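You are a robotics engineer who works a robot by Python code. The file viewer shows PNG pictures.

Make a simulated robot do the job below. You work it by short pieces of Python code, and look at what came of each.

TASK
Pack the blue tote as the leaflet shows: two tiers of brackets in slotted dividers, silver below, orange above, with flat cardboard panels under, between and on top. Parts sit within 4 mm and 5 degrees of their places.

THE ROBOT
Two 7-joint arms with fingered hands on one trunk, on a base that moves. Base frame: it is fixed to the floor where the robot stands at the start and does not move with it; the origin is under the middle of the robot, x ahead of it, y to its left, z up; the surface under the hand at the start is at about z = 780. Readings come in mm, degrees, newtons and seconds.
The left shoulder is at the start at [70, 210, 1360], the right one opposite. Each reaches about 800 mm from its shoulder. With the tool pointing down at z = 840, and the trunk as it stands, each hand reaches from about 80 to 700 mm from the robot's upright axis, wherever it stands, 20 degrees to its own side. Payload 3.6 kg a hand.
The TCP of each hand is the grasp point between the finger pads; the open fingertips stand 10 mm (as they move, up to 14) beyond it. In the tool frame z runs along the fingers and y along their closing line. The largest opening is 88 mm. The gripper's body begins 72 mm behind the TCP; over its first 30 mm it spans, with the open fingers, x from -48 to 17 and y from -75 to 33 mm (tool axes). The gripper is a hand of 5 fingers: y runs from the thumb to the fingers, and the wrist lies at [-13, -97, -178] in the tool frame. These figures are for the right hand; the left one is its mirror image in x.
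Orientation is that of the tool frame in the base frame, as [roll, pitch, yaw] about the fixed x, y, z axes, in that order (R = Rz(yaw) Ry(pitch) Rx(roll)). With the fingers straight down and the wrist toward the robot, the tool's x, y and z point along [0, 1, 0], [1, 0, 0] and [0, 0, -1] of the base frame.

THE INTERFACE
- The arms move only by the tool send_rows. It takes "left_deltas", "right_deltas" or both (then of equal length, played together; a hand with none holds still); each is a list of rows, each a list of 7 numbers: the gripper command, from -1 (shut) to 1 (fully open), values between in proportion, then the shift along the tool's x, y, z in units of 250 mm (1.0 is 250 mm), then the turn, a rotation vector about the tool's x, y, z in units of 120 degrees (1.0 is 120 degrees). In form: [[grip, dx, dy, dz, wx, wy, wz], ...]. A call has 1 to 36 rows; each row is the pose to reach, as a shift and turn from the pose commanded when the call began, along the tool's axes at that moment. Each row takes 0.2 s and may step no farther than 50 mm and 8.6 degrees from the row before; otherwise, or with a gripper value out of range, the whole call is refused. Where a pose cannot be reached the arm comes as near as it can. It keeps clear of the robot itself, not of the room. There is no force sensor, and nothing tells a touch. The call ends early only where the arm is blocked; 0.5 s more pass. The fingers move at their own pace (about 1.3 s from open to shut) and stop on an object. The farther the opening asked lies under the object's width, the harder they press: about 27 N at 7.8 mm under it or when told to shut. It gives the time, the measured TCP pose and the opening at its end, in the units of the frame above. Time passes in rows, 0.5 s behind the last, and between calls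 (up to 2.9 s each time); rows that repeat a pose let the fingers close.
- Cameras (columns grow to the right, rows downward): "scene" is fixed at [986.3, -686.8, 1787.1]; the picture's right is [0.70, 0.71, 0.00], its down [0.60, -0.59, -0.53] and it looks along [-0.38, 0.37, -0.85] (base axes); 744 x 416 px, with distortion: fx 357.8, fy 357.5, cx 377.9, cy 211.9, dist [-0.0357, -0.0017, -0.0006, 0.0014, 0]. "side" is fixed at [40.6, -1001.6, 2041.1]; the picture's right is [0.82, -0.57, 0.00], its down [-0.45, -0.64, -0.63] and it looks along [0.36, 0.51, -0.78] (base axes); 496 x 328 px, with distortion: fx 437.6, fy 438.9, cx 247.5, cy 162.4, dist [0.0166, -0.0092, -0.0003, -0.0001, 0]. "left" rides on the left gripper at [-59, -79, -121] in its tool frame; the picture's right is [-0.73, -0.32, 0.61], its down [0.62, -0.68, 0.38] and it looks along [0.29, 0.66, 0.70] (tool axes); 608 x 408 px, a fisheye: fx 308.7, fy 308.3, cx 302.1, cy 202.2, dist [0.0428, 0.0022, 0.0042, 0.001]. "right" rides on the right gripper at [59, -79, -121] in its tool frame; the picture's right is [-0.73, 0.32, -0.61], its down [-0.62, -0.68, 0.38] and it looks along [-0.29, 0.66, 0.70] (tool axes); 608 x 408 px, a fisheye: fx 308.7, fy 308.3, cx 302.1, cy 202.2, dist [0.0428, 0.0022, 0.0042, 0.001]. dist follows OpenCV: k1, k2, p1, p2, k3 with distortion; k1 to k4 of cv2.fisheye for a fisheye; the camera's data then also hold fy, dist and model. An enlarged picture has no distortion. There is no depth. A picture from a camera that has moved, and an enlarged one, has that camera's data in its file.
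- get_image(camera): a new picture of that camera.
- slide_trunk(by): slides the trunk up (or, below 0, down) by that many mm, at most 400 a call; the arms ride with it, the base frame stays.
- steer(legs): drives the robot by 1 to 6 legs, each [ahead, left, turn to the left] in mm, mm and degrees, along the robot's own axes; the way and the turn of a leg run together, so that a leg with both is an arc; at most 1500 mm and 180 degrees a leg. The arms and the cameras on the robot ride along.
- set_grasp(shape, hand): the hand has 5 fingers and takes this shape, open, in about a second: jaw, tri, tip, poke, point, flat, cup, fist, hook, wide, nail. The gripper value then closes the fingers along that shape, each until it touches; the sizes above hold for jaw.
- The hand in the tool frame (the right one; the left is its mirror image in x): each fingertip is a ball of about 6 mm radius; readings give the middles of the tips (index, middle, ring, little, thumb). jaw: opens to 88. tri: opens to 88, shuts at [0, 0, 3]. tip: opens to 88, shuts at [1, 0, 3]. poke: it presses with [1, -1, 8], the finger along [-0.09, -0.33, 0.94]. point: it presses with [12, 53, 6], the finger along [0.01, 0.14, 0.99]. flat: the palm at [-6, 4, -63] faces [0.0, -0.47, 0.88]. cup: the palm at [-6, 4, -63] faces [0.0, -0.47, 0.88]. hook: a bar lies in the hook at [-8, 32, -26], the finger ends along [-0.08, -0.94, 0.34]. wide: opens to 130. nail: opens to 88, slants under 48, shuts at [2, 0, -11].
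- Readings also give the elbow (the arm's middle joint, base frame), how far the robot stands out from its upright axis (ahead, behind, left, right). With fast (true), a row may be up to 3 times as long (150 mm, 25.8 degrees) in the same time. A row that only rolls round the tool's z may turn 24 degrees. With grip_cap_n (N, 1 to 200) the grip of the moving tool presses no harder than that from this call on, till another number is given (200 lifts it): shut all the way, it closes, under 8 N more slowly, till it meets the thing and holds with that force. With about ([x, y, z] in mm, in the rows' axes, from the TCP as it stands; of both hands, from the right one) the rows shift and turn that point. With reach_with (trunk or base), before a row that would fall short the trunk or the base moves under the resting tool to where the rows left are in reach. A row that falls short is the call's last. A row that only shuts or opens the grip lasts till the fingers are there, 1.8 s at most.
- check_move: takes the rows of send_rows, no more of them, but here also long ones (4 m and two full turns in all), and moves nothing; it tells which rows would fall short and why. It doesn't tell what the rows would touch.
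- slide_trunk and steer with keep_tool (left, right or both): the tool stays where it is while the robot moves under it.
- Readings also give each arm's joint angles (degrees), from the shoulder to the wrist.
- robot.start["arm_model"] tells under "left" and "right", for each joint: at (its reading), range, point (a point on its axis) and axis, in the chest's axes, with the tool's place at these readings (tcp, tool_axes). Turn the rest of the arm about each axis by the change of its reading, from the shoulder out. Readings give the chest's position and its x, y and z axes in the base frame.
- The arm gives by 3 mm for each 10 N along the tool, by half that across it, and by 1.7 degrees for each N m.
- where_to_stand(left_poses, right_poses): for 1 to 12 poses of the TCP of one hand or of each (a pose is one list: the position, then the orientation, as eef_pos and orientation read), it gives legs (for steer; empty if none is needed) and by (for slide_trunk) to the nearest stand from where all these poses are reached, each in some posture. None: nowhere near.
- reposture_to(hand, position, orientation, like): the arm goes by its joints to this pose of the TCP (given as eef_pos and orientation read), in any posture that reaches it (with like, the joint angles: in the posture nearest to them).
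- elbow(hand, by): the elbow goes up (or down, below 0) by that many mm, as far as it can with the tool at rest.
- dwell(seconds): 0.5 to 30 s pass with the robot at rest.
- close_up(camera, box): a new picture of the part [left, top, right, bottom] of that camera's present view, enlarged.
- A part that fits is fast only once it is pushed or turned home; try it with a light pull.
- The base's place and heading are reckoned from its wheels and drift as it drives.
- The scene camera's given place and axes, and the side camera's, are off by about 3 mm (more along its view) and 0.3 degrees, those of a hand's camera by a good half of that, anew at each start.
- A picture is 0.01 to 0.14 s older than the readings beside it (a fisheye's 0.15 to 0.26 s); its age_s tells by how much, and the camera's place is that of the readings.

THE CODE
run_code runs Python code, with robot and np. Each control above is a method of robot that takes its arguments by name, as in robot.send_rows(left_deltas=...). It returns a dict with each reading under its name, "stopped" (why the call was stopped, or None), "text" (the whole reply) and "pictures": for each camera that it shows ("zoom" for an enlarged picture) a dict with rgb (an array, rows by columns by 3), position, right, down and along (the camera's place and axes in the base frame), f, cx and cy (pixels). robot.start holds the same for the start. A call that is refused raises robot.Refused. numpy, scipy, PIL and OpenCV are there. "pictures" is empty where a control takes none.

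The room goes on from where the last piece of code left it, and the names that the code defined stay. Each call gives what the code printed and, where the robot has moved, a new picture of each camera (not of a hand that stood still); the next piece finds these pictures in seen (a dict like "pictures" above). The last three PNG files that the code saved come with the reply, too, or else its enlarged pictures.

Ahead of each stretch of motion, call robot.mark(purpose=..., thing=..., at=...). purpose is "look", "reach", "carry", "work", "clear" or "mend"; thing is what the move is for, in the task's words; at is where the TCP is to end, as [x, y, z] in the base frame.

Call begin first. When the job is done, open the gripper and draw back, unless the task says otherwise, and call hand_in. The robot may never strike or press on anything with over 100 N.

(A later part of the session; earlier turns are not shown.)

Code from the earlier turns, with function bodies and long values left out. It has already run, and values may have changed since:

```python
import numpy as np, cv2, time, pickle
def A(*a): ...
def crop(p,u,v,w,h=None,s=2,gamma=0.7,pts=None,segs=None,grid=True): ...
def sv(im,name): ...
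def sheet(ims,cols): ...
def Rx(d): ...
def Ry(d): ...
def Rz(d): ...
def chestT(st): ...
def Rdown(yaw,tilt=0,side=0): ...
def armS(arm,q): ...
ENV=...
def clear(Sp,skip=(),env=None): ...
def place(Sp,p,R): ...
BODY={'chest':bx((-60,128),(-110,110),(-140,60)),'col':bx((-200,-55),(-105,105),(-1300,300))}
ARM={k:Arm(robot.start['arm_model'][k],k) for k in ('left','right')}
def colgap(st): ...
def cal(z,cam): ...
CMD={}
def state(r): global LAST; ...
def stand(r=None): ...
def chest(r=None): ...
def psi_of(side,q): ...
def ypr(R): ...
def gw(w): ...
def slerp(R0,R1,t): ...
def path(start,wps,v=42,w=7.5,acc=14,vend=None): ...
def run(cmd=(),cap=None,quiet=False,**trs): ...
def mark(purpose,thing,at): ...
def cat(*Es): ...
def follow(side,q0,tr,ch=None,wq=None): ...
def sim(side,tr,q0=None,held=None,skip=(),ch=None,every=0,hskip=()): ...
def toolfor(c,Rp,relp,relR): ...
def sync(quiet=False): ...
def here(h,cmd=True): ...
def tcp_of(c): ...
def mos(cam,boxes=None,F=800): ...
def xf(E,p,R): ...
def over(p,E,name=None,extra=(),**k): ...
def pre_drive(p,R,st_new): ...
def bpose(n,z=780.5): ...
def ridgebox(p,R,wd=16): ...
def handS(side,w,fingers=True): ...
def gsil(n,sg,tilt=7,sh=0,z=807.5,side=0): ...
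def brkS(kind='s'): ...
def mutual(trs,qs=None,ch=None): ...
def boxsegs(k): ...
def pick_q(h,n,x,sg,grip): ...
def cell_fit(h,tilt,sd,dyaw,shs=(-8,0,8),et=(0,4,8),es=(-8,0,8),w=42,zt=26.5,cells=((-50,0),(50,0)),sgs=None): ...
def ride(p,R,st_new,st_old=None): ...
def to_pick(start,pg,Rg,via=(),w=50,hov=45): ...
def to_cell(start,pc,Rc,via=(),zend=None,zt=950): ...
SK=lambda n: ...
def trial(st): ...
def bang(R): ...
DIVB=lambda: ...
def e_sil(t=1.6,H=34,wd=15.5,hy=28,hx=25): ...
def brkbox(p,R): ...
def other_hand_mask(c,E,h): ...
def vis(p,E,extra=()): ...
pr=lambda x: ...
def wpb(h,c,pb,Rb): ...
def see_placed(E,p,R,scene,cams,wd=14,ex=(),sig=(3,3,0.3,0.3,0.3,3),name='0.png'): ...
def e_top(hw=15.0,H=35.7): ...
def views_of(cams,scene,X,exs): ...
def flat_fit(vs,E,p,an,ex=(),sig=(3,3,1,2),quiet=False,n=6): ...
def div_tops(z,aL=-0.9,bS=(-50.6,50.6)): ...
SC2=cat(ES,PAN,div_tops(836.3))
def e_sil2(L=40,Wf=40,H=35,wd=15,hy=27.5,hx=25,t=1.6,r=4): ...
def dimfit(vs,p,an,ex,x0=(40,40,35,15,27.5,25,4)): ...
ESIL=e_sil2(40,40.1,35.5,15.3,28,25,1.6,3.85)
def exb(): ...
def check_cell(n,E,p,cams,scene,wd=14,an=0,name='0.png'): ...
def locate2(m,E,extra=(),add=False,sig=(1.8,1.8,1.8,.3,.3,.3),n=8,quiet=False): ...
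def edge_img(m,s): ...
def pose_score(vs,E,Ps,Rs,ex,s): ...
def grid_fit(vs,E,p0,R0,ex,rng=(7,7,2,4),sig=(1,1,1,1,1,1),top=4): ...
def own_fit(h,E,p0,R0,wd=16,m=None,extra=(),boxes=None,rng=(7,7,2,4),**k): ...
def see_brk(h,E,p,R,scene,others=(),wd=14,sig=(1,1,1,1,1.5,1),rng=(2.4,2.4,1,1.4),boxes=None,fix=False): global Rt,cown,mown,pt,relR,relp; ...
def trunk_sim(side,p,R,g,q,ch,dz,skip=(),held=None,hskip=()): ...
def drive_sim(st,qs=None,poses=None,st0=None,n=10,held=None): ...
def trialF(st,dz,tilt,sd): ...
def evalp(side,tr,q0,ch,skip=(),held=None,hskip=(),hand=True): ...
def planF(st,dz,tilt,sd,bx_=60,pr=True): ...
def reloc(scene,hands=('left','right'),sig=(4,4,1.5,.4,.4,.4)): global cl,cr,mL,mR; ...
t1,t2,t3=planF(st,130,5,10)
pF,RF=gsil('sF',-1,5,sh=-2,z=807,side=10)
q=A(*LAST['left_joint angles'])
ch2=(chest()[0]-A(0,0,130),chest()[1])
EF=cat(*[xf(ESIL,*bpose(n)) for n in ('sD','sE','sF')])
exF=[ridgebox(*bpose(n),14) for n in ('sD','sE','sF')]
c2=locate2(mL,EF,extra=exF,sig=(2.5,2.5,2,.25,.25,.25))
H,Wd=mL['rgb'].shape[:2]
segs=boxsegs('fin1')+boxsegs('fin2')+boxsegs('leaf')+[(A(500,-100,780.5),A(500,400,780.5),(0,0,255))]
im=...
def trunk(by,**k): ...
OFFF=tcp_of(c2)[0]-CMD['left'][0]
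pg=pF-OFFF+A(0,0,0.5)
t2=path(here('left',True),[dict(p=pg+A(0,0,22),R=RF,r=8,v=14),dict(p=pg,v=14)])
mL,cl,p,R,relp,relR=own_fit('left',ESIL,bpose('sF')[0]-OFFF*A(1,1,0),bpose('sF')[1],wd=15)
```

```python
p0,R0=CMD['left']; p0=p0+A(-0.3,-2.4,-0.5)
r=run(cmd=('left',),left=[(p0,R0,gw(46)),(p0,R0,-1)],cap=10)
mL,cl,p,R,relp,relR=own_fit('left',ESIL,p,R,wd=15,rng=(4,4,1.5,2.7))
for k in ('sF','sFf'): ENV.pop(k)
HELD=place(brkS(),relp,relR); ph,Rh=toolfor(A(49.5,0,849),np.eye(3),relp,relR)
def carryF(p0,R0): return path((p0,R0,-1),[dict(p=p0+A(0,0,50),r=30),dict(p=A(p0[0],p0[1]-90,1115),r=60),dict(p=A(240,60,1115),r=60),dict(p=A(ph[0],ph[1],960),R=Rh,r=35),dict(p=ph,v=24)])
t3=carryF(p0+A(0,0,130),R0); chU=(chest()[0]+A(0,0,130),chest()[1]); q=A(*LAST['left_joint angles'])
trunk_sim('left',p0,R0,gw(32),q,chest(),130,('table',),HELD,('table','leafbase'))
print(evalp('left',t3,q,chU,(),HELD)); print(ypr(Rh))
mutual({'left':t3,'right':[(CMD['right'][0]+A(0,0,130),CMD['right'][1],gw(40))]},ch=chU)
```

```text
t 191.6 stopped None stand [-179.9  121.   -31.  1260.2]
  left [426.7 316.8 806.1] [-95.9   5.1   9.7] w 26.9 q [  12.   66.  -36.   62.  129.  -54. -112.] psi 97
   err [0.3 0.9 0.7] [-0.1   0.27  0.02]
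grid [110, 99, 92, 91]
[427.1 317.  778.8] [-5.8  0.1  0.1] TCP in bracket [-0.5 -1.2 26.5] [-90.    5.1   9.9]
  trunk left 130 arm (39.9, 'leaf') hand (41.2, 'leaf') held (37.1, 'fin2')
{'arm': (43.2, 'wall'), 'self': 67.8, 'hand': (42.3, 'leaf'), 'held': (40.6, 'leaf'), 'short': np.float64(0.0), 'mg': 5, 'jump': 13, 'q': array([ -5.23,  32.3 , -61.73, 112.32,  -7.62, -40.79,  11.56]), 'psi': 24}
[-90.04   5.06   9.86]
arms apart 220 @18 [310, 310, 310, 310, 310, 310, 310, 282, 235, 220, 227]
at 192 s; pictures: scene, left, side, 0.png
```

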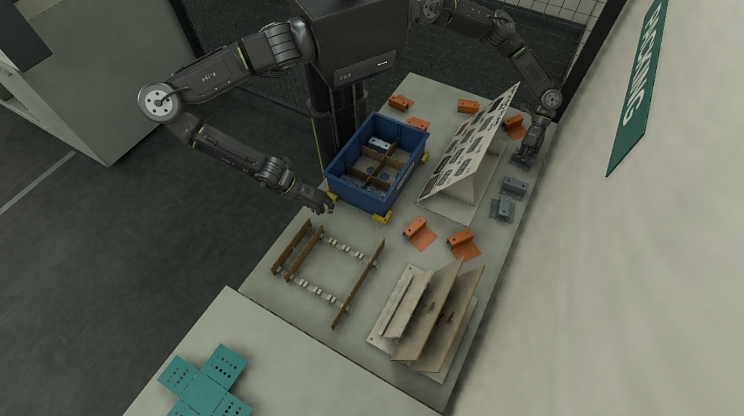

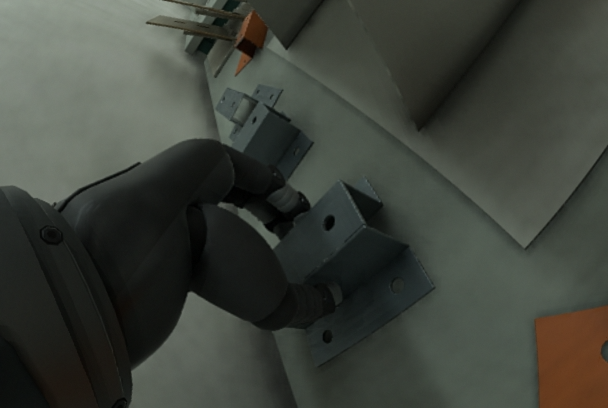

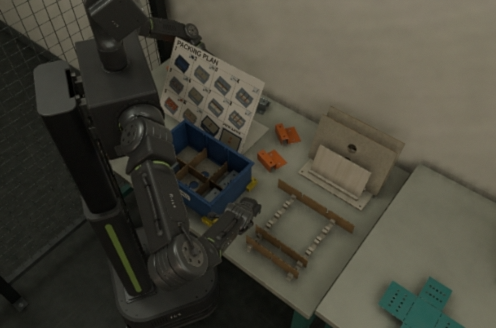

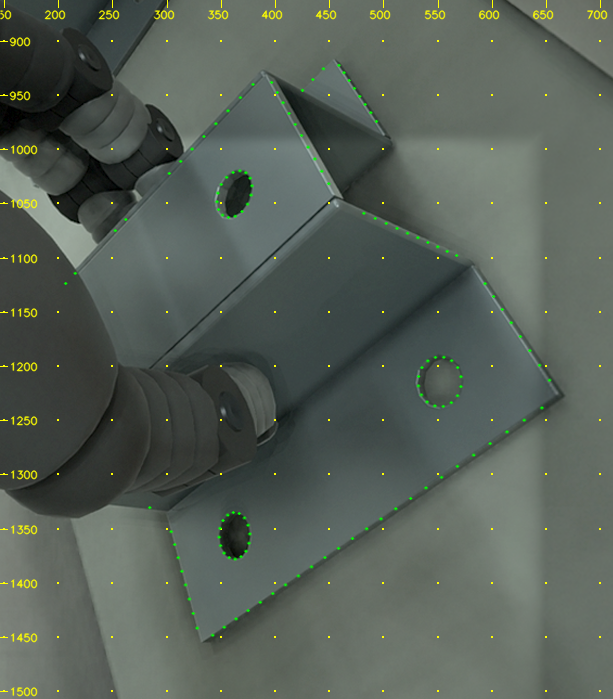

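```python
mark('carry','silver bracket',A(50,0,816))
r=trunk(130)
ph,Rh=toolfor(A(48,0,849),np.eye(3),relp,relR)
t3=carryF(*CMD['left']); print(evalp('left',t3,A(*LAST['left_joint angles']),chest(),(),HELD))
r=run(cmd=('left',),left=t3)
p,R=see_brk('left',ESIL,A(48,0,849),np.eye(3),SC2,others=('right','scene'))
```

```text
sync left [427.5 315.4 936.2] [-95.9    4.99   9.98] read-cmd [ 0.1  0.3 -0.9]
sync right [ -57.4 -259.  1000.2] [19.27  4.81  0.2 ] read-cmd [-0.9 -0.  -0.1]
None [-179.9  121.   -31.  1392.8] 193.8
{'arm': (42.1, 'wall'), 'self': 70.4, 'hand': (42.9, 'leaf'), 'held': (40.6, 'leaf'), 'short': np.float64(0.0), 'mg': 5, 'jump': 13, 'q': array([ -4.86,  32.45, -62.14, 111.77,  -7.84, -40.31,  12.17]), 'psi': 25}
t 199.1 stopped None stand [-179.9  121.   -31.  1391.6]
  left [ 47.2  -2.6 877.4] [-89.9   5.1   9.7] w 26.9 q [ -6.  32. -61. 112.  -8. -40.  12.] psi 24
   err [-0.3 -1.4  1.8] [-0.06  0.12  0.17]
cam [-0.75 -1.22 -0.48 -0.01  0.28 -0.33] scores [374, 374, 374, 374, 362] of 650
by rel [ 46.7  -0.4 849.6] [ 0.1  0.1 -0.4]
cam [ 0.23  0.01 -1.41  0.02 -0.01 -0.13] scores [475, 474, 474, 474, 474] of 678
grid [260, 249, 242, 234]
true-cmd [-1.1 -0.4  0.6] bracket [ 45.7  -0.1 849.7] [ 0.6 -1.5 -1. ] TCP in it [ 0.3 -2.2 26.4] [-90.6   3.5  10.4]
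at 199 s; pictures: scene, right, left, side, 0.png, 1.png
```

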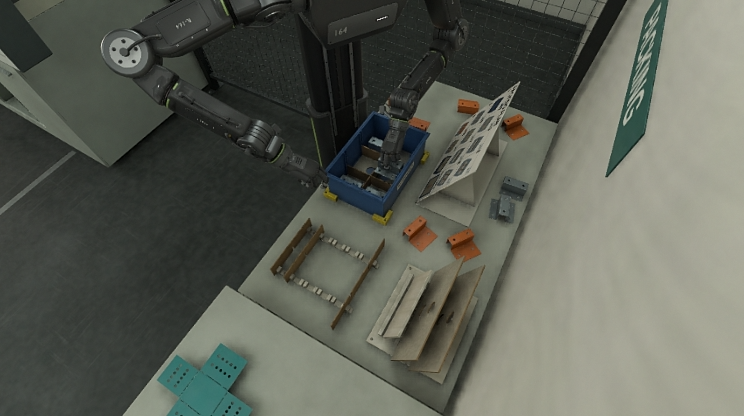

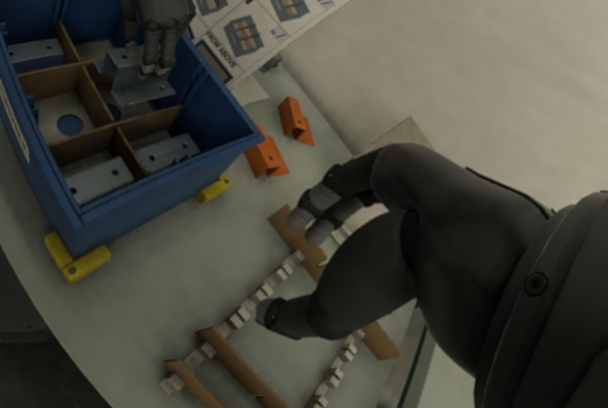

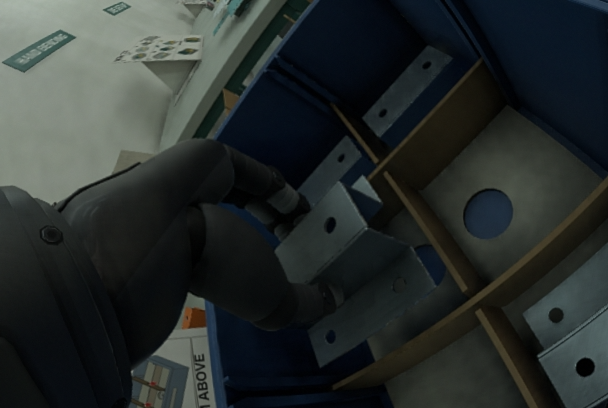

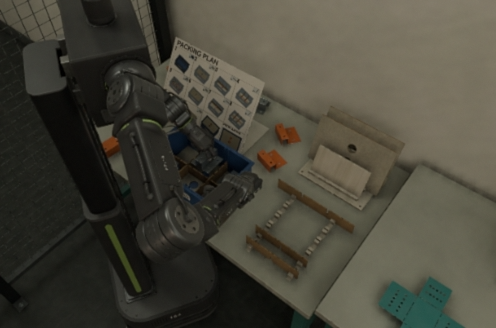

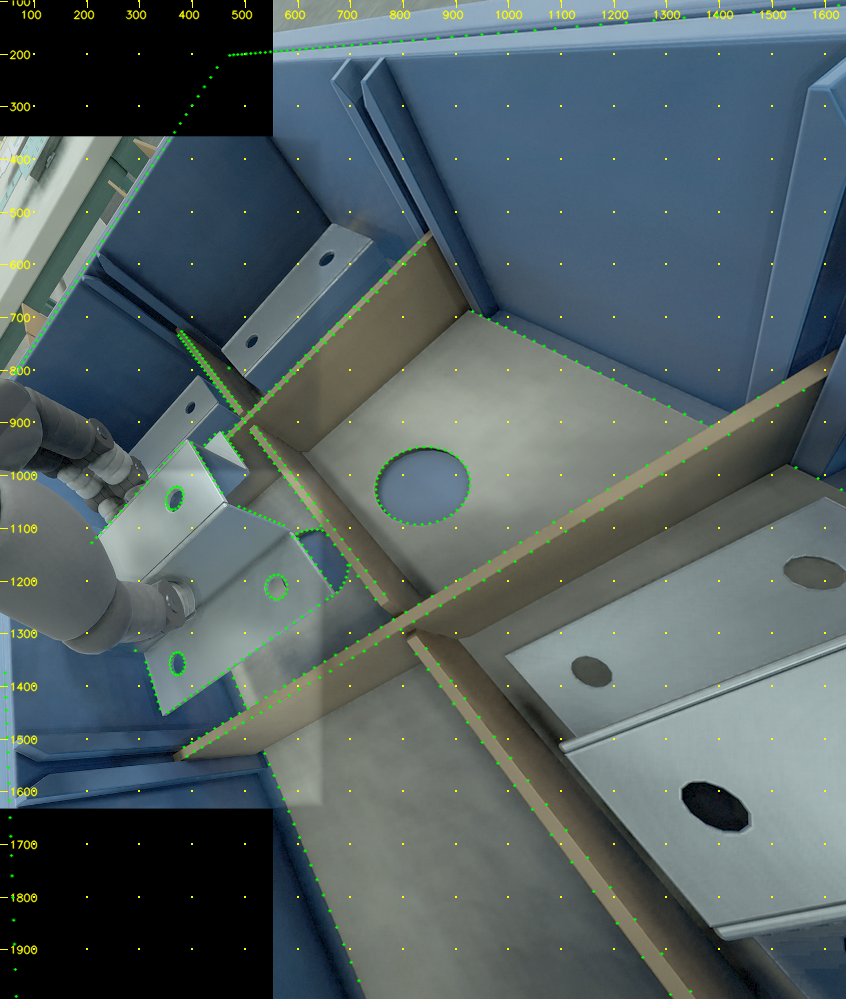

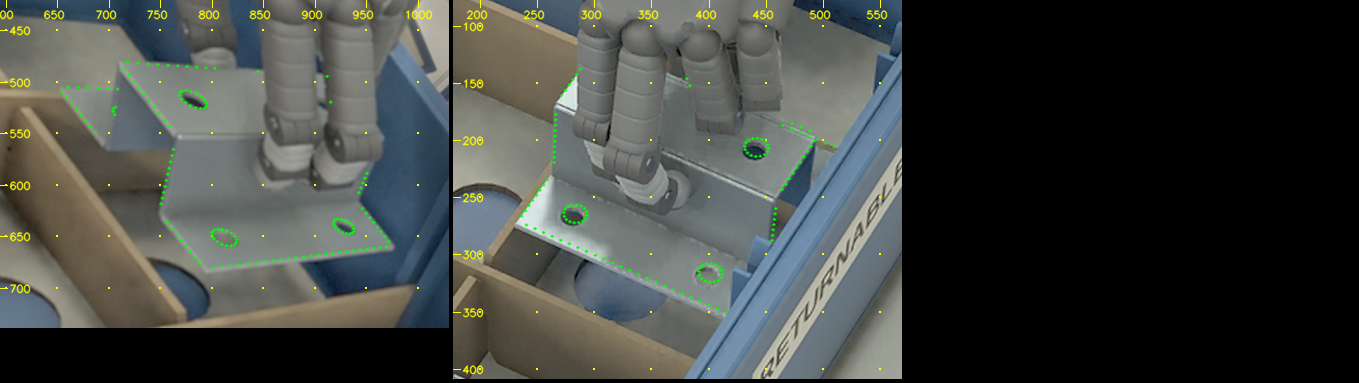

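```python
w1=wpb('left',cown,A(50.3,0.2,837),Rx(-1.0)@Ry(0.5)); w2=wpb('left',cown,A(51,0.5,788.6),Rx(-1.0)@Ry(0.5))
tr=path(here('left',True),[dict(p=w1[0],R=w1[1],r=5,v=12),dict(p=w2[0],R=w2[1],v=16)],acc=8)
sim('left',[(p_,R_,gw(32)) for p_,R_,g in tr],skip=('floor',))
r=run(cmd=('left',),left=tr)
p,R=see_brk('left',ESIL,A(50.4,0,788.3),np.eye(3),SC2,others=('right','scene'))
```

```text
left 6 rows arm (33.5, 'ribL')@5 self (146.6, 'chest')@5 hand (6.1, 'S2')@5 held - short 0.1 psi [25, 25, 25, 24, 24, 24] end [ -5.  28. -61.  97. -10. -30.  12.]
t 200.9 stopped None stand [-179.9  121.   -31.  1391.7]
  left [ 52.7   0.2 815.9] [-90.6   4.6  10.3] w 27.4 q [ -5.  28. -61.  98. -10. -30.  12.] psi 24
   err [0.1 1.  1.4] [-0.03 -0.    0.12]
cam [-0.84 -0.49 -1.18 -0.24 -0.08 -0.02] scores [270, 270, 270, 268, 250] of 582
by rel [ 52.6   1.7 789.5] [ 0.1 -1.   0. ]
cam [ 0.22  0.13 -1.48  0.02 -0.   -0.12] scores [474, 473, 473, 473, 473] of 653
grid [84, 83, 80, 70]
true-cmd [0.2 0.7 1.5] bracket [ 52.8   0.2 789.4] [-1.1 -1.7 -0.6] TCP in it [-0.2 -1.1 26.6] [-89.5   2.8  11. ]
at 201 s; pictures: scene, left, side, 0.png, 1.png
```

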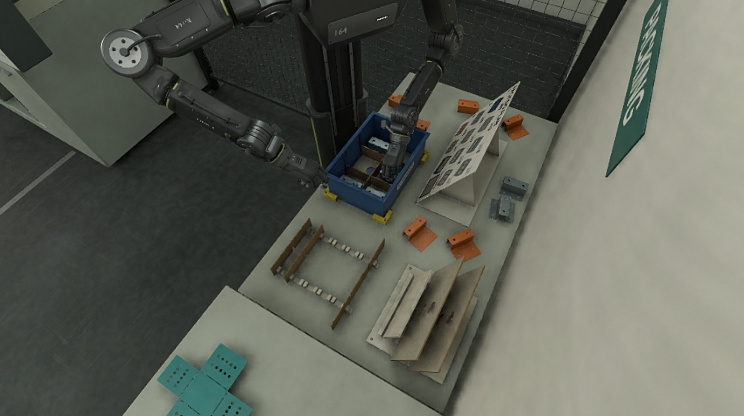

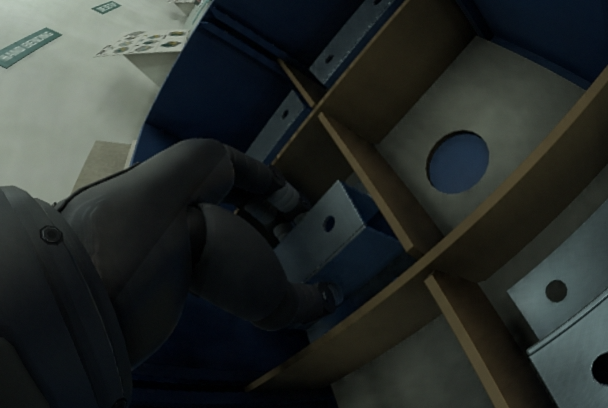

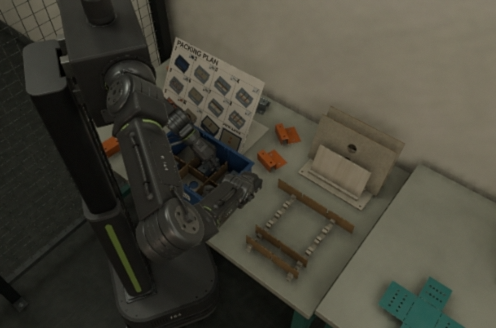

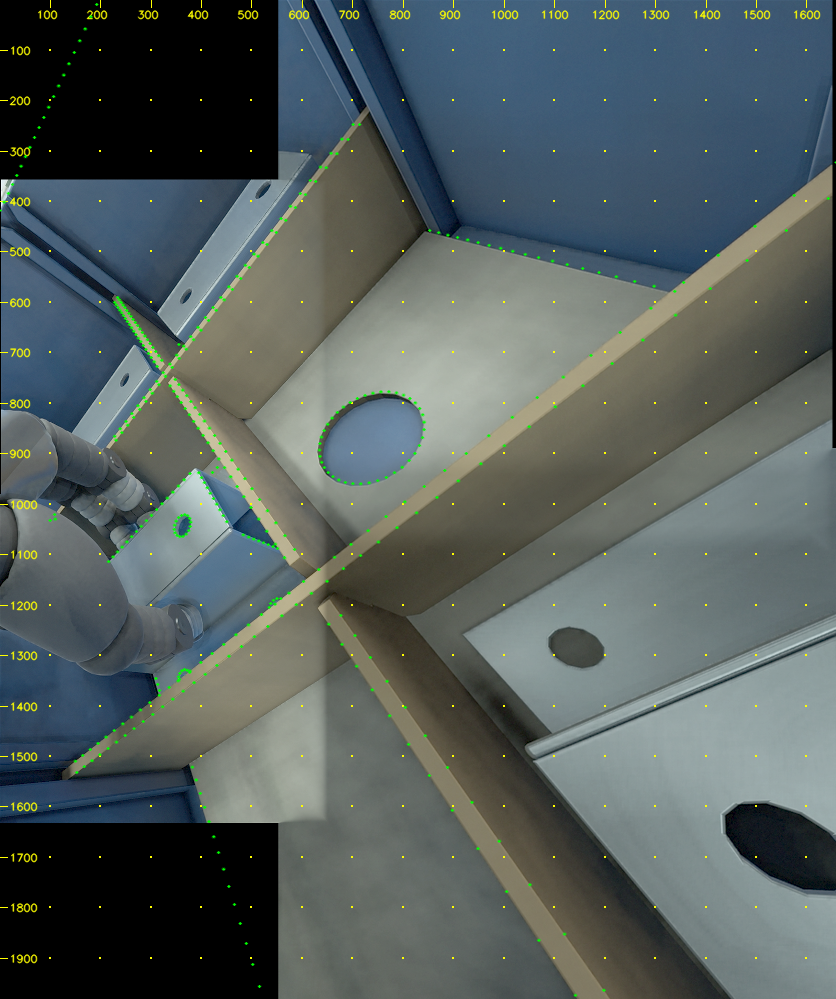

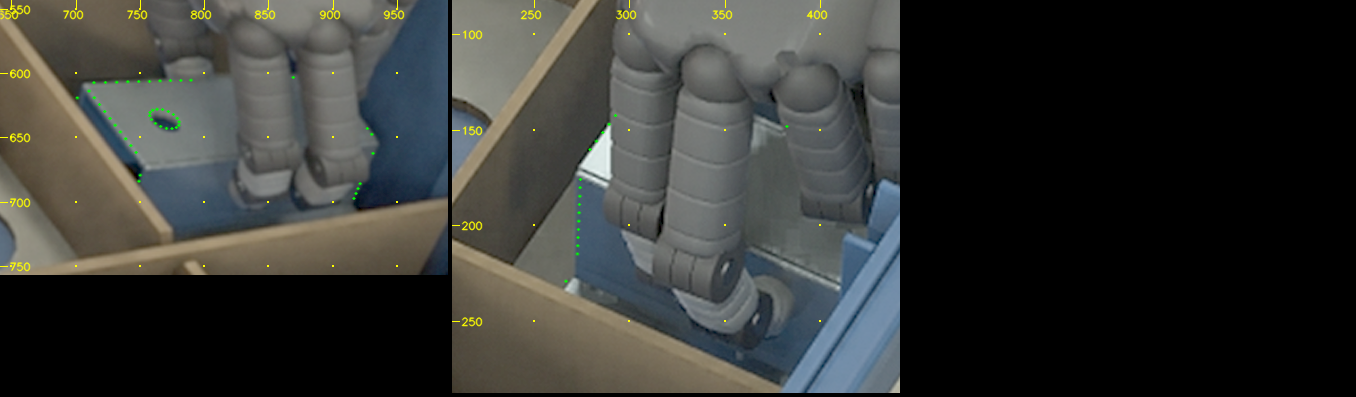

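```python
def fmt(e): return ' '.join('%s=%s'%(k,v) for k,v in e.items() if k!='q' and v is not None)+' q=%s'%e['q'].round(0).astype(int).tolist()
def planE(st,dz,tilt,sd,q0=None,s0=None,pr=True):
    ch=chestT(st); s0=s0 or (*ride(*CMD['right'],st),gw(40)); pE,RE=gsil('sE',1,tilt,sh=-3,z=807,side=sd); up_=A(0,0,dz); q0=A(*LAST['right_joint angles']) if q0 is None else q0
    t1=path(s0,[dict(p=A(235,60,1095),R=slerp(s0[1],RE,0.5),r=60),dict(p=A(pE[0]-5,pE[1],1095),R=RE,g=gw(50),r=60),dict(p=pE+up_+A(0,0,35))])
    e1=evalp('right',t1,q0,ch,SK('sE')); ch2=(ch[0]-up_,ch[1]); t2=path((pE+A(0,0,35),RE,gw(50)),[dict(p=pE,v=14)]); e2=evalp('right',t2,e1['q'],ch2,SK('sE'))
    rp,rR=RE.T@(bpose('sE')[0]-pE),RE.T@bpose('sE')[1]; H_=place(brkS(),rp,rR); ph,Rh=toolfor(A(49,98,849),Rx(4),rp,rR); pl_,_=toolfor(A(50,100,790),Rx(4),rp,rR)
    t3=path((pE+up_,RE,gw(32)),[dict(p=A(pE[0]-5,pE[1],1115),r=50),dict(p=A(240,170,1115),r=60),dict(p=A(ph[0],ph[1],960),R=Rh,r=35),dict(p=ph,v=24),dict(p=pl_)])
    e3=evalp('right',t3,e2['q'],ch,SK('sE')+('floor',),H_,SK('sE'))
    if pr:
        print(st,dz,tilt,sd)
        for e in (e1,e2,e3): print('    ',fmt(e))
    return (t1,t2,t3),(e1,e2,e3)
for st,dz,tilt,sd in (((-199,-30,41,1393),160,2,-6),((-199,0,41,1393),160,2,-6),((-199,-60,41,1393),160,2,-6),((-185,-30,33,1393),160,2,-6),((-199,-30,41,1393),110,2,-6)): planE(st,dz,tilt,sd)
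```

```text
(-199, -30, 41, 1393) 160 2 -6
     arm=(21.2, 'wall') self=165.0 hand=(40.0, 'leaf') short=0.0 mg=12 jump=14 psi=51 q=[38, 35, -33, 66, 70, -57, -51]
     arm=(-15.1, 'leaf') self=157.0 hand=(21.7, 'sD') short=0.0 mg=25 jump=3 psi=50 q=[37, 32, -33, 59, 72, -54, -57]
     arm=(22.3, 'wall') self=82.4 hand=(41.6, 'sA') held=(19.9, 'sA') short=0.1 mg=9 jump=10 psi=28 q=[-14, 30, -48, 100, -6, -25, 12]
(-199, 0, 41, 1393) 160 2 -6
     arm=(21.3, 'wall') self=175.2 hand=(38.5, 'leaf') short=0.0 mg=11 jump=19 psi=54 q=[34, 39, -32, 70, 73, -57, -52]
     arm=(-16.1, 'leaf') self=167.3 hand=(21.7, 'sD') short=0.0 mg=25 jump=3 psi=54 q=[33, 36, -32, 64, 74, -54, -57]
     arm=(22.5, 'wall') self=81.5 hand=(41.6, 'sA') held=(19.9, 'sA') short=0.1 mg=6 jump=10 psi=32 q=[-19, 33, -45, 102, -6, -22, 10]
(-199, -60, 41, 1393) 160 2 -6
     arm=(21.2, 'wall') self=154.7 hand=(38.5, 'leaf') short=0.1 mg=13 jump=13 psi=48 q=[42, 30, -34, 61, 68, -57, -51]
     arm=(-15.8, 'leaf') self=146.5 hand=(21.7, 'sD') short=0.0 mg=25 jump=3 psi=47 q=[41, 27, -34, 53, 70, -53, -57]
     arm=(22.4, 'wall') self=89.9 hand=(41.6, 'sA') held=(19.9, 'sA') short=0.1 mg=10 jump=10 psi=26 q=[-9, 28, -52, 97, -6, -28, 13]
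(-185, -30, 33, 1393) 160 2 -6
     arm=(21.5, 'wall') self=139.5 hand=(40.1, 'leaf') short=0.1 mg=11 jump=13 psi=45 q=[44, 24, -38, 60, 67, -59, -53]
     arm=(-20.0, 'leaf') self=131.4 hand=(21.7, 'sD') short=0.0 mg=24 jump=3 psi=44 q=[43, 21, -38, 53, 68, -55, -59]
     arm=(22.7, 'wall') self=80.0 hand=(41.6, 'sA') held=(19.9, 'sA') short=0.1 mg=7 jump=11 psi=23 q=[-8, 28, -56, 97, -2, -27, 6]
(-199, -30, 41, 1393) 110 2 -6
     arm=(22.8, 'wall') self=153.0 hand=(38.1, 'leaf') short=0.0 mg=12 jump=14 psi=50 q=[37, 30, -33, 56, 72, -52, -60]
     arm=(-33.4, 'leaf') self=142.4 hand=(21.7, 'sD') short=0.0 mg=30 jump=4 psi=48 q=[38, 26, -33, 46, 75, -49, -68]
     arm=(23.1, 'wall') self=82.6 hand=(28.3, 'leaf') held=(19.9, 'sA') short=0.0 mg=9 jump=11 psi=28 q=[-14, 30, -49, 100, -6, -25, 12]
at 201 s; pictures: none, as the robot has not moved
```

```python
def swing(side,q,ch,psi_to,pr=False):
    a=ARM[side]; p,R,_,_=a.fk(q); ps0=psi_of(side,q); out=[q]
    for ps in np.linspace(ps0,psi_to,max(2,int(abs(psi_to-ps0)/1.5)))[1:]:
        o=a.ik(p,R,[ps],0)
        if not o: print('  swing blocked at',round(ps)); break
        out.append(min(o,key=lambda x:abs(x[1]-out[-1]).max())[1])
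    out=np.array(out); cl_=min(clear(place(armS(a,x),*ch)) for x in out[::3]); ez=lambda x:(ch[1]@a.fk(x)[2][3]+ch[0])[2]
    print('  swing %.0f->%.0f'%(ps0,psi_to),'max step %.0f'%abs(np.diff(out,axis=0)).max(),'clear',cl_,'elbow dz %.0f'%(ez(out[-1])-ez(out[0])),out[-1].round(0))
    if pr: print(out[::6].round(0))
    return out[-1]
def planE(st,dz,tilt,sd,ps,q0=None,s0=None,bc=170,pr=False):
    print(st,dz,tilt,sd,ps)
    ch=chestT(st); s0=s0 or (*ride(*CMD['right'],st),gw(40)); pE,RE=gsil('sE',1,tilt,sh=-3,z=807,side=sd); up_=A(0,0,dz); q0=A(*LAST['right_joint angles']) if q0 is None else q0
    t1=path(s0,[dict(p=A(235,60,1095),R=slerp(s0[1],RE,0.5),r=60),dict(p=A(pE[0]-5,pE[1],1095),R=RE,g=gw(50),r=60),dict(p=pE+up_+A(0,0,35))])
    e1=evalp('right',t1,q0,ch,SK('sE')); print('    ',fmt(e1)); q1=swing('right',e1['q'],ch,ps,pr)
    ch2=(ch[0]-up_,ch[1]); t2=path((pE+A(0,0,35),RE,gw(50)),[dict(p=pE,v=14)]); e2=evalp('right',t2,q1,ch2,SK('sE')); print('    ',fmt(e2))
    rp,rR=RE.T@(bpose('sE')[0]-pE),RE.T@bpose('sE')[1]; H_=place(brkS(),rp,rR); ph,Rh=toolfor(A(49,98,849),Rx(4),rp,rR); pl_,_=toolfor(A(50,100,790),Rx(4),rp,rR)
    t3=path((pE+up_,RE,gw(32)),[dict(p=A(pE[0]-5,pE[1],1115),r=50),dict(p=A(240,bc,1115),r=60),dict(p=A(ph[0],ph[1],960),R=Rh,r=35),dict(p=ph,v=24),dict(p=pl_)])
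    e3=evalp('right',t3,e2['q'],ch,SK('sE')+('floor',),H_,SK('sE')); print('    ',fmt(e3))
    return (t1,t2,t3),(e1,e2,e3)
planE((-199,-30,41,1393),160,2,-6,140,pr=True)
for st,dz,tilt,sd,ps in (((-199,0,41,1393),160,2,-6,138),((-199,-60,41,1393),160,2,-6,142),((-199,-30,41,1393),120,2,-6,140),((-199,-30,41,1393),160,0,-8,135)): planE(st,dz,tilt,sd,ps)
```

```text
(-199, -30, 41, 1393) 160 2 -6 140
     arm=(21.2, 'wall') self=165.0 hand=(40.0, 'leaf') short=0.0 mg=12 jump=14 psi=51 q=[38, 35, -33, 66, 70, -57, -51]
  swing 51->140 max step 178 clear (20.5, 'wall') elbow dz 175 [  92.   35. -145.   66.    9.   19.   81.]
[[  38.   35.  -33.   66.   70.  -57.  -51.]
 [  42.   39.  -43.   66.   77.  -52.  -49.]
 [  46.   42.  -54.   66.   84.  -47.  -48.]
 [  52.   44.  -66.   66.   91.  -42.  -48.]
 [  59.   46.  -78.   66.  100.  -37.  -49.]
 [  66.   46.  -91.   66.  109.  -32.  -51.]
 [  73.   46. -104.   66.  120.  -28.  -55.]
 [  79.   44. -116.   66.  134.  -23.  -62.]
 [  85.   41. -128.   66.  152.  -20.  -73.]
 [  89.   38. -138.   66.   -6.   19.   92.]]
     arm=(29.1, 'leaf') self=184.2 hand=(21.7, 'sD') short=0.0 mg=3 jump=3 psi=139 q=[84, 34, -141, 59, 9, 20, 78]
     arm=(32.8, 'wall') self=137.7 hand=(41.6, 'sA') held=(19.9, 'sA') short=18.1 mg=1 jump=125 psi=54 q=[7, 39, -78, 100, -27, -31, 53]
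(-199, 0, 41, 1393) 160 2 -6 138
     arm=(21.3, 'wall') self=175.2 hand=(38.5, 'leaf') short=0.0 mg=11 jump=19 psi=54 q=[34, 39, -32, 70, 73, -57, -52]
  swing 54->138 max step 177 clear (20.7, 'wall') elbow dz 179 [  93.   41. -144.   70.    5.   18.   81.]
     arm=(31.4, 'leaf') self=193.7 hand=(21.7, 'sD') short=0.0 mg=4 jump=3 psi=137 q=[85, 40, -139, 64, 6, 19, 77]
     arm=(32.5, 'wall') self=76.1 hand=(41.6, 'sA') held=(19.9, 'sA') short=20.5 mg=0 jump=133 psi=7 q=[-31, 17, -24, 102, -156, 26, 141]
(-199, -60, 41, 1393) 160 2 -6 142
     arm=(21.2, 'wall') self=154.7 hand=(38.5, 'leaf') short=0.1 mg=13 jump=13 psi=48 q=[42, 30, -34, 61, 68, -57, -51]
  swing 48->142 max step 178 clear (20.5, 'wall') elbow dz 167 [  90.   30. -146.   61.   11.   20.   83.]
     arm=(24.8, 'leaf') self=173.9 hand=(21.7, 'sD') short=0.0 mg=2 jump=3 psi=141 q=[83, 28, -142, 53, 12, 22, 81]
     arm=(33.4, 'wall') self=96.2 hand=(41.6, 'sA') held=(19.9, 'sA') short=19.6 mg=0 jump=126 psi=62 q=[20, 36, -93, 97, -27, -36, 64]
(-199, -30, 41, 1393) 120 2 -6 140
     arm=(22.6, 'wall') self=155.7 hand=(40.0, 'leaf') short=0.0 mg=12 jump=14 psi=50 q=[37, 31, -33, 58, 72, -53, -58]
  swing 50->140 max step 178 clear (22.1, 'wall') elbow dz 149 [  84.   33. -142.   58.   13.   20.   76.]
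     arm=(25.0, 'leaf') self=175.8 hand=(21.7, 'sD') short=0.0 mg=6 jump=4 psi=139 q=[76, 30, -138, 49, 14, 23, 73]
     arm=(31.1, 'wall') self=113.2 hand=(32.5, 'leaf') held=(19.9, 'sA') short=17.4 mg=0 jump=106 psi=74 q=[26, 39, -104, 100, -33, -39, 77]
(-199, -30, 41, 1393) 160 0 -8 135
     arm=(26.9, 'wall') self=165.2 hand=(39.1, 'leaf') short=0.0 mg=11 jump=14 psi=52 q=[38, 35, -34, 68, 67, -57, -49]
  swing 52->135 max step 177 clear (26.0, 'wall') elbow dz 173 [  91.   37. -140.   68.  -12.   16.   97.]
     arm=(26.2, 'leaf') self=187.2 hand=(22.4, 'sD') short=0.0 mg=8 jump=3 psi=133 q=[83, 36, -135, 61, -11, 17, 93]
     arm=(37.0, 'wall') self=85.0 hand=(41.1, 'sA') held=(19.9, 'sA') short=13.3 mg=1 jump=102 psi=85 q=[38, 34, -120, 100, -31, -48, 86]
at 201 s; pictures: none, as the robot has not moved
```

```python
st=(-199,-20,41,1393); (t1,t2,t3),(e1,e2,e3)=planE(st,160,2,-6,138)
def trace(side,tr,q0,ch,ev=1):
    for i,((p_,R_,g),(q,ep,er)) in enumerate(zip(tr,follow(side,q0,tr,ch))):
        if i%ev==0: print(i,p_.round(0),q.round(0),'psi %.0f'%psi_of(side,q),'%.1f'%(ep+er),clear(place(armS(ARM[side],q),*ch)))
trace('right',t3,e2['q'],chestT(st))
print('reverse of the approach from the high-elbow posture'); q1=swing('right',e1['q'],chestT(st),138); trace('right',t1[::-1],q1,chestT(st))
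```

```text
(-199, -20, 41, 1393) 160 2 -6 138
     arm=(21.2, 'wall') self=168.4 hand=(40.4, 'leaf') short=0.0 mg=12 jump=15 psi=52 q=[37, 36, -33, 68, 71, -57, -51]
  swing 52->138 max step 177 clear (20.5, 'wall') elbow dz 175 [  92.   38. -143.   68.    4.   19.   83.]
     arm=(29.6, 'leaf') self=188.3 hand=(21.7, 'sD') short=0.0 mg=5 jump=3 psi=137 q=[84, 36, -139, 61, 5, 20, 80]
     arm=(33.4, 'wall') self=85.4 hand=(41.6, 'sA') held=(19.9, 'sA') short=13.7 mg=0 jump=94 psi=98 q=[44, 33, -130, 100, -36, -49, 98]
0 [434. 173. 980.] [  87.   37. -141.   64.    5.   19.   81.] psi 137 0.0 (33.4, 'wall')
1 [ 433.  173. 1007.] [  93.   38. -144.   69.    4.   18.   84.] psi 138 0.0 (35.1, 'wall')
2 [ 432.  173. 1046.] [ 100.   40. -147.   75.   -2.   18.   92.] psi 137 0.0 (34.0, 'wall')
3 [ 427.  173. 1086.] [ 107.   42. -147.   80.  -16.   19.  106.] psi 134 0.0 (34.1, 'wall')
4 [ 399.  172. 1113.] [ 113.   45. -147.   90.  -35.   16.  125.] psi 131 0.0 (57.6, 'wall')
5 [ 358.  172. 1115.] [ 115.   47. -147.  101.  -63.   12.  154.] psi 128 0.0 (93.1, 'wall')
6 [ 317.  171. 1115.] [ 117.   48. -147.  107.  -79.   12.  171.] psi 127 6.6 (121.3, 'wall')
7 [ 276.  170. 1113.] [ 117.   49. -147.  111.  -79.   12.  171.] psi 127 13.2 (140.7, 'wall')
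8 [ 237.  165. 1104.] [ 116.   49. -147.  115.  -80.   10.  171.] psi 126 13.3 (154.9, 'wall')
9 [ 202.  156. 1085.] [ 112.   51. -147.  117.  -82.    8.  171.] psi 126 13.3 (152.5, 'wall')
10 [ 172.  144. 1060.] [ 107.   53. -147.  119.  -86.    4.  171.] psi 126 13.5 (130.5, 'leaf')
11 [ 141.  132. 1036.] [ 102.   53. -147.  119.  -88.    1.  171.] psi 126 13.7 (109.2, 'leaf')
12 [ 111.  121. 1012.] [  78.   50. -132.  136.   -5.  -50.   77.] psi 109 0.0 (160.7, 'wall')
13 [ 80. 109. 987.] [  69.   47. -132.  135.  -13.  -56.   80.] psi 104 0.0 (168.7, 'wall')
14 [ 54.  99. 959.] [  61.   44. -132.  132.  -20.  -60.   83.] psi 98 0.0 (154.5, 'leaf')
15 [ 46.  96. 929.] [  56.   41. -132.  127.  -25.  -59.   85.] psi 96 0.0 (140.9, 'leaf')
16 [ 46.  96. 906.] [  54.   40. -132.  122.  -27.  -57.   88.] psi 97 0.0 (118.3, 'rib2')
17 [ 46.  96. 881.] [  51.   38. -131.  116.  -29.  -55.   90.] psi 97 0.0 (94.8, 'rib2')
18 [ 46.  97. 851.] [  48.   36. -131.  109.  -32.  -53.   94.] psi 97 0.0 (67.4, 'rib2')
19 [ 47.  98. 827.] [  45.   34. -130.  103.  -35.  -50.   97.] psi 98 0.0 (46.2, 'rib2')
20 [ 47.  98. 816.] [  44.   33. -130.  100.  -36.  -49.   98.] psi 98 0.0 (37.0, 'rib2')
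reverse of the approach from the high-elbow posture
  swing 52->138 max step 177 clear (20.5, 'wall') elbow dz 175 [  92.   38. -143.   68.    4.   19.   83.]
0 [ 434.  173. 1002.] [  92.   38. -143.   68.    4.   19.   83.] psi 138 0.0 (33.5, 'wall')
1 [ 434.  173. 1012.] [  94.   38. -145.   69.    4.   18.   84.] psi 138 0.0 (34.3, 'wall')
2 [ 432.  173. 1034.] [  98.   40. -145.   73.   -2.   18.   91.] psi 137 0.0 (33.4, 'wall')
3 [ 425.  170. 1067.] [ 103.   43. -145.   79.  -15.   18.  104.] psi 134 0.0 (36.5, 'wall')
4 [ 399.  155. 1092.] [ 109.   49. -145.   90.  -35.   16.  122.] psi 129 0.0 (56.4, 'wall')
5 [ 366.  136. 1095.] [ 112.   55. -145.  101.  -59.   14.  144.] psi 125 0.0 (84.1, 'wall')
6 [ 332.  116. 1095.] [ 114.   61. -145.  110.  -84.   15.  166.] psi 121 0.0 (114.2, 'wall')
7 [ 298.   97. 1095.] [ 115.   68. -145.  117.  -88.   17.  166.] psi 117 7.2 (134.8, 'wall')
8 [ 265.   76. 1093.] [ -48.   97.   29.  128. -103.   39.  172.] psi 103 19.2 (162.3, 'wall')
9 [ 238.   51. 1079.] [ -48.  100.   13.  129. -103.   17.  172.] psi 114 17.6 (161.3, 'leaf')
10 [ 220.   26. 1055.] [ -24.   78.   -9.  132. -117.   33.  172.] psi 96 0.1 (144.6, 'leaf')
11 [ 210.    3. 1029.] [ -37.   82.   -5.  131. -120.   23.  172.] psi 105 0.0 (129.9, 'leaf')
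12 [ 204.  -13. 1011.] [ -44.   83.   -3.  129. -121.   18.  171.] psi 111 0.1 (123.7, 'leaf')
at 201 s; pictures: none, as the robot has not moved
```

```python
ch=chestT(st); pE,RE=gsil('sE',1,2,sh=-3,z=807,side=-6); rp,rR=RE.T@(bpose('sE')[0]-pE),RE.T@bpose('sE')[1]; H_=place(brkS(),rp,rR); ph,Rh=toolfor(A(49,98,849),Rx(4),rp,rR)
t3=path((pE+A(0,0,160),RE,gw(32)),[dict(p=A(425,-20,965),r=60),dict(p=A(350,-130,965),R=Rdown(80,2,-6),r=60),dict(p=A(220,-110,965),R=Rdown(85,3,-6),r=70),dict(p=A(ph[0],ph[1],960),R=Rh,r=35),dict(p=ph,v=24)])
print(fmt(evalp('right',t3,e2['q'],ch,SK('sE'),H_,SK('sE')))); trace('right',t3,e2['q'],ch,2)
s0=(*ride(*CMD['right'],st),gw(40)); q0=A(*LAST['right_joint angles'])
t1=path(s0,[dict(p=A(240,-125,995),R=Rdown(80,2,-6),r=60),dict(p=A(370,-130,995),r=60),dict(p=A(430,0,1000),R=RE,r=60),dict(p=pE+A(0,0,195),g=gw(50))])
print(fmt(evalp('right',t1,q0,ch,SK('sE')))); trace('right',t1,q0,ch,2)
```

```text
arm=(32.8, 'wall') self=89.1 hand=(27.1, 'leaf') held=(15.4, 'leaf') short=0.0 mg=1 jump=13 psi=99 q=[52, 36, -134, 115, -30, -56, 93]
0 [434. 159. 967.] [  84.   39. -139.   63.    5.   19.   79.] psi 136 0.0 (32.8, 'wall')
2 [430.  95. 966.] [  86.   49. -138.   72.    3.   18.   73.] psi 135 0.0 (34.2, 'wall')
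4 [425.  13. 965.] [  86.   62. -139.   78.   -0.   20.   67.] psi 134 0.0 (38.3, 'wall')
6 [396. -62. 965.] [  89.   76. -142.   89.   -3.   17.   64.] psi 133 0.0 (73.7, 'wall')
8 [ 338. -117.  965.] [  92.   92. -145.  102.  -19.   10.   72.] psi 130 0.0 (130.6, 'pan2')
10 [ 258. -114.  965.] [  86.   98. -144.  116.  -30.    1.   75.] psi 132 0.0 (153.2, 'leaf')
12 [189. -72. 964.] [  77.   91. -145.  127.  -41.  -16.   85.] psi 140 0.0 (160.0, 'leaf')
14 [136. -11. 963.] [  72.   73. -145.  133.  -36.  -37.   87.] psi 139 0.0 (170.1, 'toteF')
16 [ 84.  52. 961.] [  66.   54. -140.  135.  -28.  -54.   86.] psi 118 0.0 (167.7, 'rib2')
18 [ 46.  96. 932.] [  59.   40. -135.  127.  -25.  -60.   88.] psi 99 0.0 (141.1, 'leaf')
20 [ 46.  96. 886.] [  53.   37. -134.  117.  -29.  -57.   92.] psi 99 0.0 (99.8, 'rib2')
arm=(21.0, 'wall') self=172.5 hand=(34.7, 'leaf') short=0.1 mg=0 jump=24 psi=56 q=[38, 38, -36, 68, 73, -56, -51]
0 [ 205.  -34. 1001.] [-65.  84.  13. 128.  54. -12.  -5.] psi 118 0.0 (129.1, 'leaf')
2 [233. -95. 997.] [-65.  58.  25. 126.  75. -29. -40.] psi 101 0.0 (168.9, 'leaf')
4 [ 306. -128.  995.] [-62.  62.  29. 113.  90. -30. -53.] psi 100 0.0 (169.3, 'leaf')
6 [381. -99. 996.] [-36.  74.   7.  98. 106. -32. -62.] psi 101 0.0 (97.1, 'wall')
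8 [417. -24. 999.] [  4.  65. -19.  88.  96. -46. -61.] psi 83 0.0 (46.6, 'wall')
10 [ 431.   57. 1001.] [ 22.  53. -28.  80.  85. -54. -57.] psi 68 0.0 (25.3, 'wall')
12 [ 433.  137. 1002.] [ 33.  43. -34.  73.  76. -55. -51.] psi 59 0.0 (22.1, 'wall')
14 [ 434.  173. 1002.] [ 38.  38. -36.  68.  73. -56. -51.] psi 56 0.0 (21.0, 'wall')
at 201 s; pictures: none, as the robot has not moved
```

```python
def iksol(side,p,R,st,ps,like):
    c,Rc=chestT(st); o=ARM[side].ik(Rc.T@(p-c),Rc.T@R,[ps],0); return min(o,key=lambda x:abs(x[1]-like).sum())[1] if o else None
def planED(st,dzE,dzD,tD=-12,sdD=24,ps0=128,tE=2,sdE=-6,dyD=0):
    print('---',st,dzE,dzD,tD,sdD,ps0); ch=chestT(st); pE,RE=gsil('sE',1,tE,sh=-3,z=807,side=sdE); pS,RS=A(280,-135,990),Rdown(80,tE,sdE)
    q0=iksol('right',pS,RS,st,ps0,A(86,98,-144,116,-30,1,75)); print('    start',q0.round(0))
    t1=path((pS,RS,gw(40)),[dict(p=A(385,-125,990),r=60),dict(p=A(430,0,995),R=RE,r=60,g=gw(50)),dict(p=pE+A(0,0,dzE+35))]); e1=evalp('right',t1,q0,ch,SK('sE')); print('    ',fmt(e1))
    chE=(ch[0]-A(0,0,dzE),ch[1]); t2=path((pE+A(0,0,35),RE,gw(50)),[dict(p=pE,v=14)]); e2=evalp('right',t2,e1['q'],chE,SK('sE')); print('    ',fmt(e2))
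    rp,rR=RE.T@(bpose('sE')[0]-pE),RE.T@bpose('sE')[1]; H_=place(brkS(),rp,rR); ph,Rh=toolfor(A(49,98,849),Rx(4),rp,rR); pl_,_=toolfor(A(50,100,790),Rx(4),rp,rR)
    t3=path((pE+A(0,0,dzE),RE,gw(32)),[dict(p=A(425,-20,965),r=60),dict(p=A(355,-140,965),R=Rdown(80,2,-6),r=60),dict(p=A(205,-125,965),R=Rdown(85,3,-6),r=70),dict(p=A(ph[0],ph[1],960),R=Rh,r=35),dict(p=ph,v=24),dict(p=pl_)])
    e3=evalp('right',t3,e2['q'],ch,SK('sE')+('floor',),H_,SK('sE')); print('    ',fmt(e3))
    pD,RD=gsil('sD',1,tD,sh=0,z=806,side=sdD); RD=Rz(dyD)@RD; sk=SK('sD')+('sE','sEf')
    t4=path((pl_,Rh,gw(40)),[dict(p=pl_+A(0,-10,145),r=40),dict(p=A(200,-130,965),R=Rdown(55,0,5),r=70),dict(p=A(380,-130,970),R=slerp(Rdown(55,0,5),RD,0.8),r=60),dict(p=pD+A(0,0,dzD+35),R=RD,g=gw(52))]); e4=evalp('right',t4,e3['q'],ch,sk+('floor',)); print('    ',fmt(e4))
    chD=(ch[0]-A(0,0,dzD),ch[1]); t5=path((pD+A(0,0,35),RD,gw(52)),[dict(p=pD,v=14)]); e5=evalp('right',t5,e4['q'],chD,sk); print('    ',fmt(e5))
    rp,rR=RD.T@(bpose('sD')[0]-pD),RD.T@bpose('sD')[1]; H_=place(brkS(),rp,rR); Rb=Rx(8)@Ry(-8); ph,Rh=toolfor(A(-49,0,855),Rb,rp,rR); pl_,_=toolfor(A(-50,0,799),Rb,rp,rR)
    t6=path((pD+A(0,0,dzD),RD,gw(32)),[dict(p=A(410,-130,965),r=70),dict(p=A(200,-130,965),R=slerp(RD,Rh,0.5),r=70),dict(p=A(ph[0],ph[1],965),R=Rh,r=35),dict(p=ph,v=24),dict(p=pl_)]); e6=evalp('right',t6,e5['q'],ch,sk+('floor',),H_,sk); print('    ',fmt(e6),ypr(Rh).round(0))
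    return q0,(t1,t2,t3,t4,t5,t6)
for st,a_,b_ in (((-199,-20,41,1393),160,160),((-199,-50,41,1393),160,160),((-199,-20,41,1393),150,110)): planED(st,a_,b_)
```

```text
--- (-199, -20, 41, 1393) 160 160 -12 24 128
    start [  79.  104. -131.  117.  -66.    7.  113.]
     arm=(30.4, 'wall') self=195.6 hand=(41.6, 'leaf') short=0.0 mg=2 jump=17 psi=131 q=[89, 41, -136, 68, -12, 19, 95]
     arm=(26.9, 'leaf') self=192.0 hand=(21.7, 'sD') short=0.0 mg=13 jump=3 psi=130 q=[81, 39, -131, 61, -11, 20, 91]
     arm=(32.7, 'wall') self=88.5 hand=(41.6, 'leaf') held=(19.9, 'sA') short=0.0 mg=0 jump=37 psi=100 q=[45, 32, -132, 100, -36, -50, 100]
     arm=(48.0, 'rib2') self=89.3 hand=(24.5, 'wall') short=0.0 mg=5 jump=43 psi=99 q=[51, 66, -80, 90, 57, -34, 76]
     arm=(17.0, 'leaf') self=226.7 hand=(24.5, 'wall') short=0.0 mg=48 jump=2 psi=100 q=[49, 63, -81, 85, 56, -30, 76]
     arm=(45.1, 'ribR') self=90.5 hand=(31.3, 'wall') held=(20.7, 'sCf') short=0.1 mg=4 jump=34 psi=77 q=[27, 45, -118, 108, 147, 33, -87] [88. -4. 16.]
--- (-199, -50, 41, 1393) 160 160 -12 24 128
    start [  72.   99. -125.  118. -117.    4.  169.]
     arm=(21.7, 'wall') self=195.7 hand=(41.6, 'leaf') short=0.0 mg=18 jump=43 psi=104 q=[71, 42, -101, 62, -62, 29, 126]
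     arm=(4.5, 'leaf') self=187.4 hand=(21.7, 'sD') short=0.0 mg=47 jump=3 psi=102 q=[66, 39, -97, 55, -59, 29, 119]
     arm=(24.1, 'wall') self=90.3 hand=(41.6, 'leaf') held=(19.9, 'sA') short=0.1 mg=0 jump=53 psi=97 q=[47, 28, -131, 98, -31, -49, 99]
     arm=(48.0, 'rib2') self=88.3 hand=(24.5, 'wall') short=0.1 mg=6 jump=21 psi=115 q=[80, 60, -117, 88, 57, -26, 92]
     arm=(18.7, 'leaf') self=219.3 hand=(24.5, 'wall') short=0.0 mg=30 jump=2 psi=117 q=[74, 57, -117, 82, 53, -22, 95]
     arm=(44.4, 'ribR') self=74.3 hand=(31.3, 'wall') held=(20.7, 'sCf') short=0.1 mg=0 jump=26 psi=89 q=[43, 33, -136, 107, -33, -41, 110] [88. -4. 16.]
--- (-199, -20, 41, 1393) 150 110 -12 24 128
    start [  79.  104. -131.  117.  -66.    7.  113.]
     arm=(30.8, 'wall') self=194.8 hand=(41.6, 'leaf') short=0.0 mg=2 jump=17 psi=131 q=[86, 40, -135, 66, -11, 19, 94]
     arm=(26.1, 'leaf') self=190.4 hand=(21.7, 'sD') short=0.0 mg=14 jump=3 psi=129 q=[79, 38, -129, 59, -10, 20, 89]
     arm=(33.1, 'wall') self=88.6 hand=(39.2, 'leaf') held=(19.9, 'sA') short=0.0 mg=0 jump=37 psi=100 q=[45, 32, -132, 100, -36, -50, 100]
     arm=(42.2, 'leaf') self=89.3 hand=(24.5, 'wall') short=0.0 mg=5 jump=41 psi=103 q=[50, 62, -85, 82, 55, -27, 77]
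     arm=(14.3, 'leaf') self=217.3 hand=(24.5, 'wall') short=0.0 mg=55 jump=3 psi=104 q=[48, 57, -86, 75, 55, -23, 77]
     arm=(18.5, 'leaf') self=91.2 hand=(31.2, 'wall') held=(20.7, 'sCf') short=0.1 mg=4 jump=30 psi=76 q=[26, 46, -117, 108, 148, 33, -88] [88. -4. 16.]
at 201 s; pictures: none, as the robot has not moved
```

```python
ST4=(-200,-15,41,1393); print(colgap(ST4))
p0,R0=CMD['left']; p1_=p0+A(-2.1,-0.5,-0.7)
ppL,RpL=pre_drive(A(0,270,1040),Rdown(-45,5),ST4); print(ppL,ypr(RpL))
trL=path((p1_,R0,gw(40)),[dict(p=p1_+A(0,0,30),v=16,r=10),dict(p=p1_+A(0,0,130),r=50),dict(p=ppL,R=RpL)])
eL=evalp('left',trL,A(*LAST['left_joint angles']),chest(),('floor',)); print(fmt(eL))
pS,RS=A(280,-135,990),Rdown(80,2,-6); qS=iksol('right',pS,RS,ST4,135,A(86,98,-144,116,-30,1,75)); ppR,RpR=pre_drive(pS,RS,ST4); print(ppR,ypr(RpR),qS.round(0))
qn=A(*LAST['right_joint angles']); ch=chest()
for t in np.linspace(0,1,9):
    q=qn+(qS-qn)*t; P_,R_,pts,ax=ARM['right'].fk(q); P_=ch[1]@P_+ch[0]; R_=ch[1]@R_; Sa=armS(ARM['right'],q)
    print(P_.round(0),ypr(R_).round(0),clear(place(Sa,*ch)),clear(Sa[6:],env=BODY),clear(place(handS('right',40),P_,R_)))
e=drive_sim(ST4,{'left':eL['q'],'right':qS},{'left':(ppL,RpL,gw(40)),'right':(ppR,RpR,gw(40))},n=16)
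trunk_sim('left',*e['left'],eL['q'],chestT(ST4),-165)
```

```text
25.74400944805933
[ 152.96   18.95 1040.  ] [-116.98    5.      0.  ]
arm=(44.3, 'ribL') self=92.4 hand=(34.0, 'table') short=0.1 mg=14 jump=19 psi=73 q=[33, 55, -63, 125, 73, -51, -31]
[-145.58 -372.59  990.  ] [ 8.02  2.   -6.  ] [  58.  102. -114.  116.   -4.    4.   55.]
[ -60. -258. 1001.] [19.  5.  0.] (254.0, 'toteN') (213.5, 'chest') (120.9, 'toteR')
[ -55. -269.  997.] [19.  5. -2.] (250.8, 'toteN') (220.3, 'chest') (124.7, 'toteR')
[ -55. -284.  994.] [19.  5. -4.] (252.3, 'toteR') (230.7, 'chest') (133.8, 'toteR')
[ -60. -302.  993.] [19.  4. -5.] (258.3, 'toteR') (244.3, 'chest') (147.8, 'toteR')
[ -71. -322.  994.] [18.  3. -7.] (268.2, 'toteR') (248.5, 'chest') (153.1, 'div1')
[ -87. -342.  995.] [16.  3. -8.] (280.6, 'toteN') (248.0, 'chest') (155.5, 'div1')
[-106. -358.  995.] [14.  2. -8.] (293.7, 'toteR') (247.1, 'chest') (155.2, 'div1')
[-128. -369.  993.] [11.  2. -8.] (304.8, 'toteN') (246.0, 'chest') (153.6, 'div1')
[-150. -372.  987.] [ 8.  2. -6.] (311.7, 'toteR') (244.5, 'chest') (151.3, 'div1')
  drive left arm (44.5, 'fence') hand (88.4, 'fin1') ends [   0.  270. 1041.] [-45.   5.  -0.]
  drive right arm (177.4, 'leaf') hand (43.5, 'leaf') ends [ 280. -135.  991.] [80.  2. -6.]
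  trunk left -165 arm (107.6, 'fence') hand (52.9, 'oC') held (999, '')
at 201 s; pictures: none, as the robot has not moved
```

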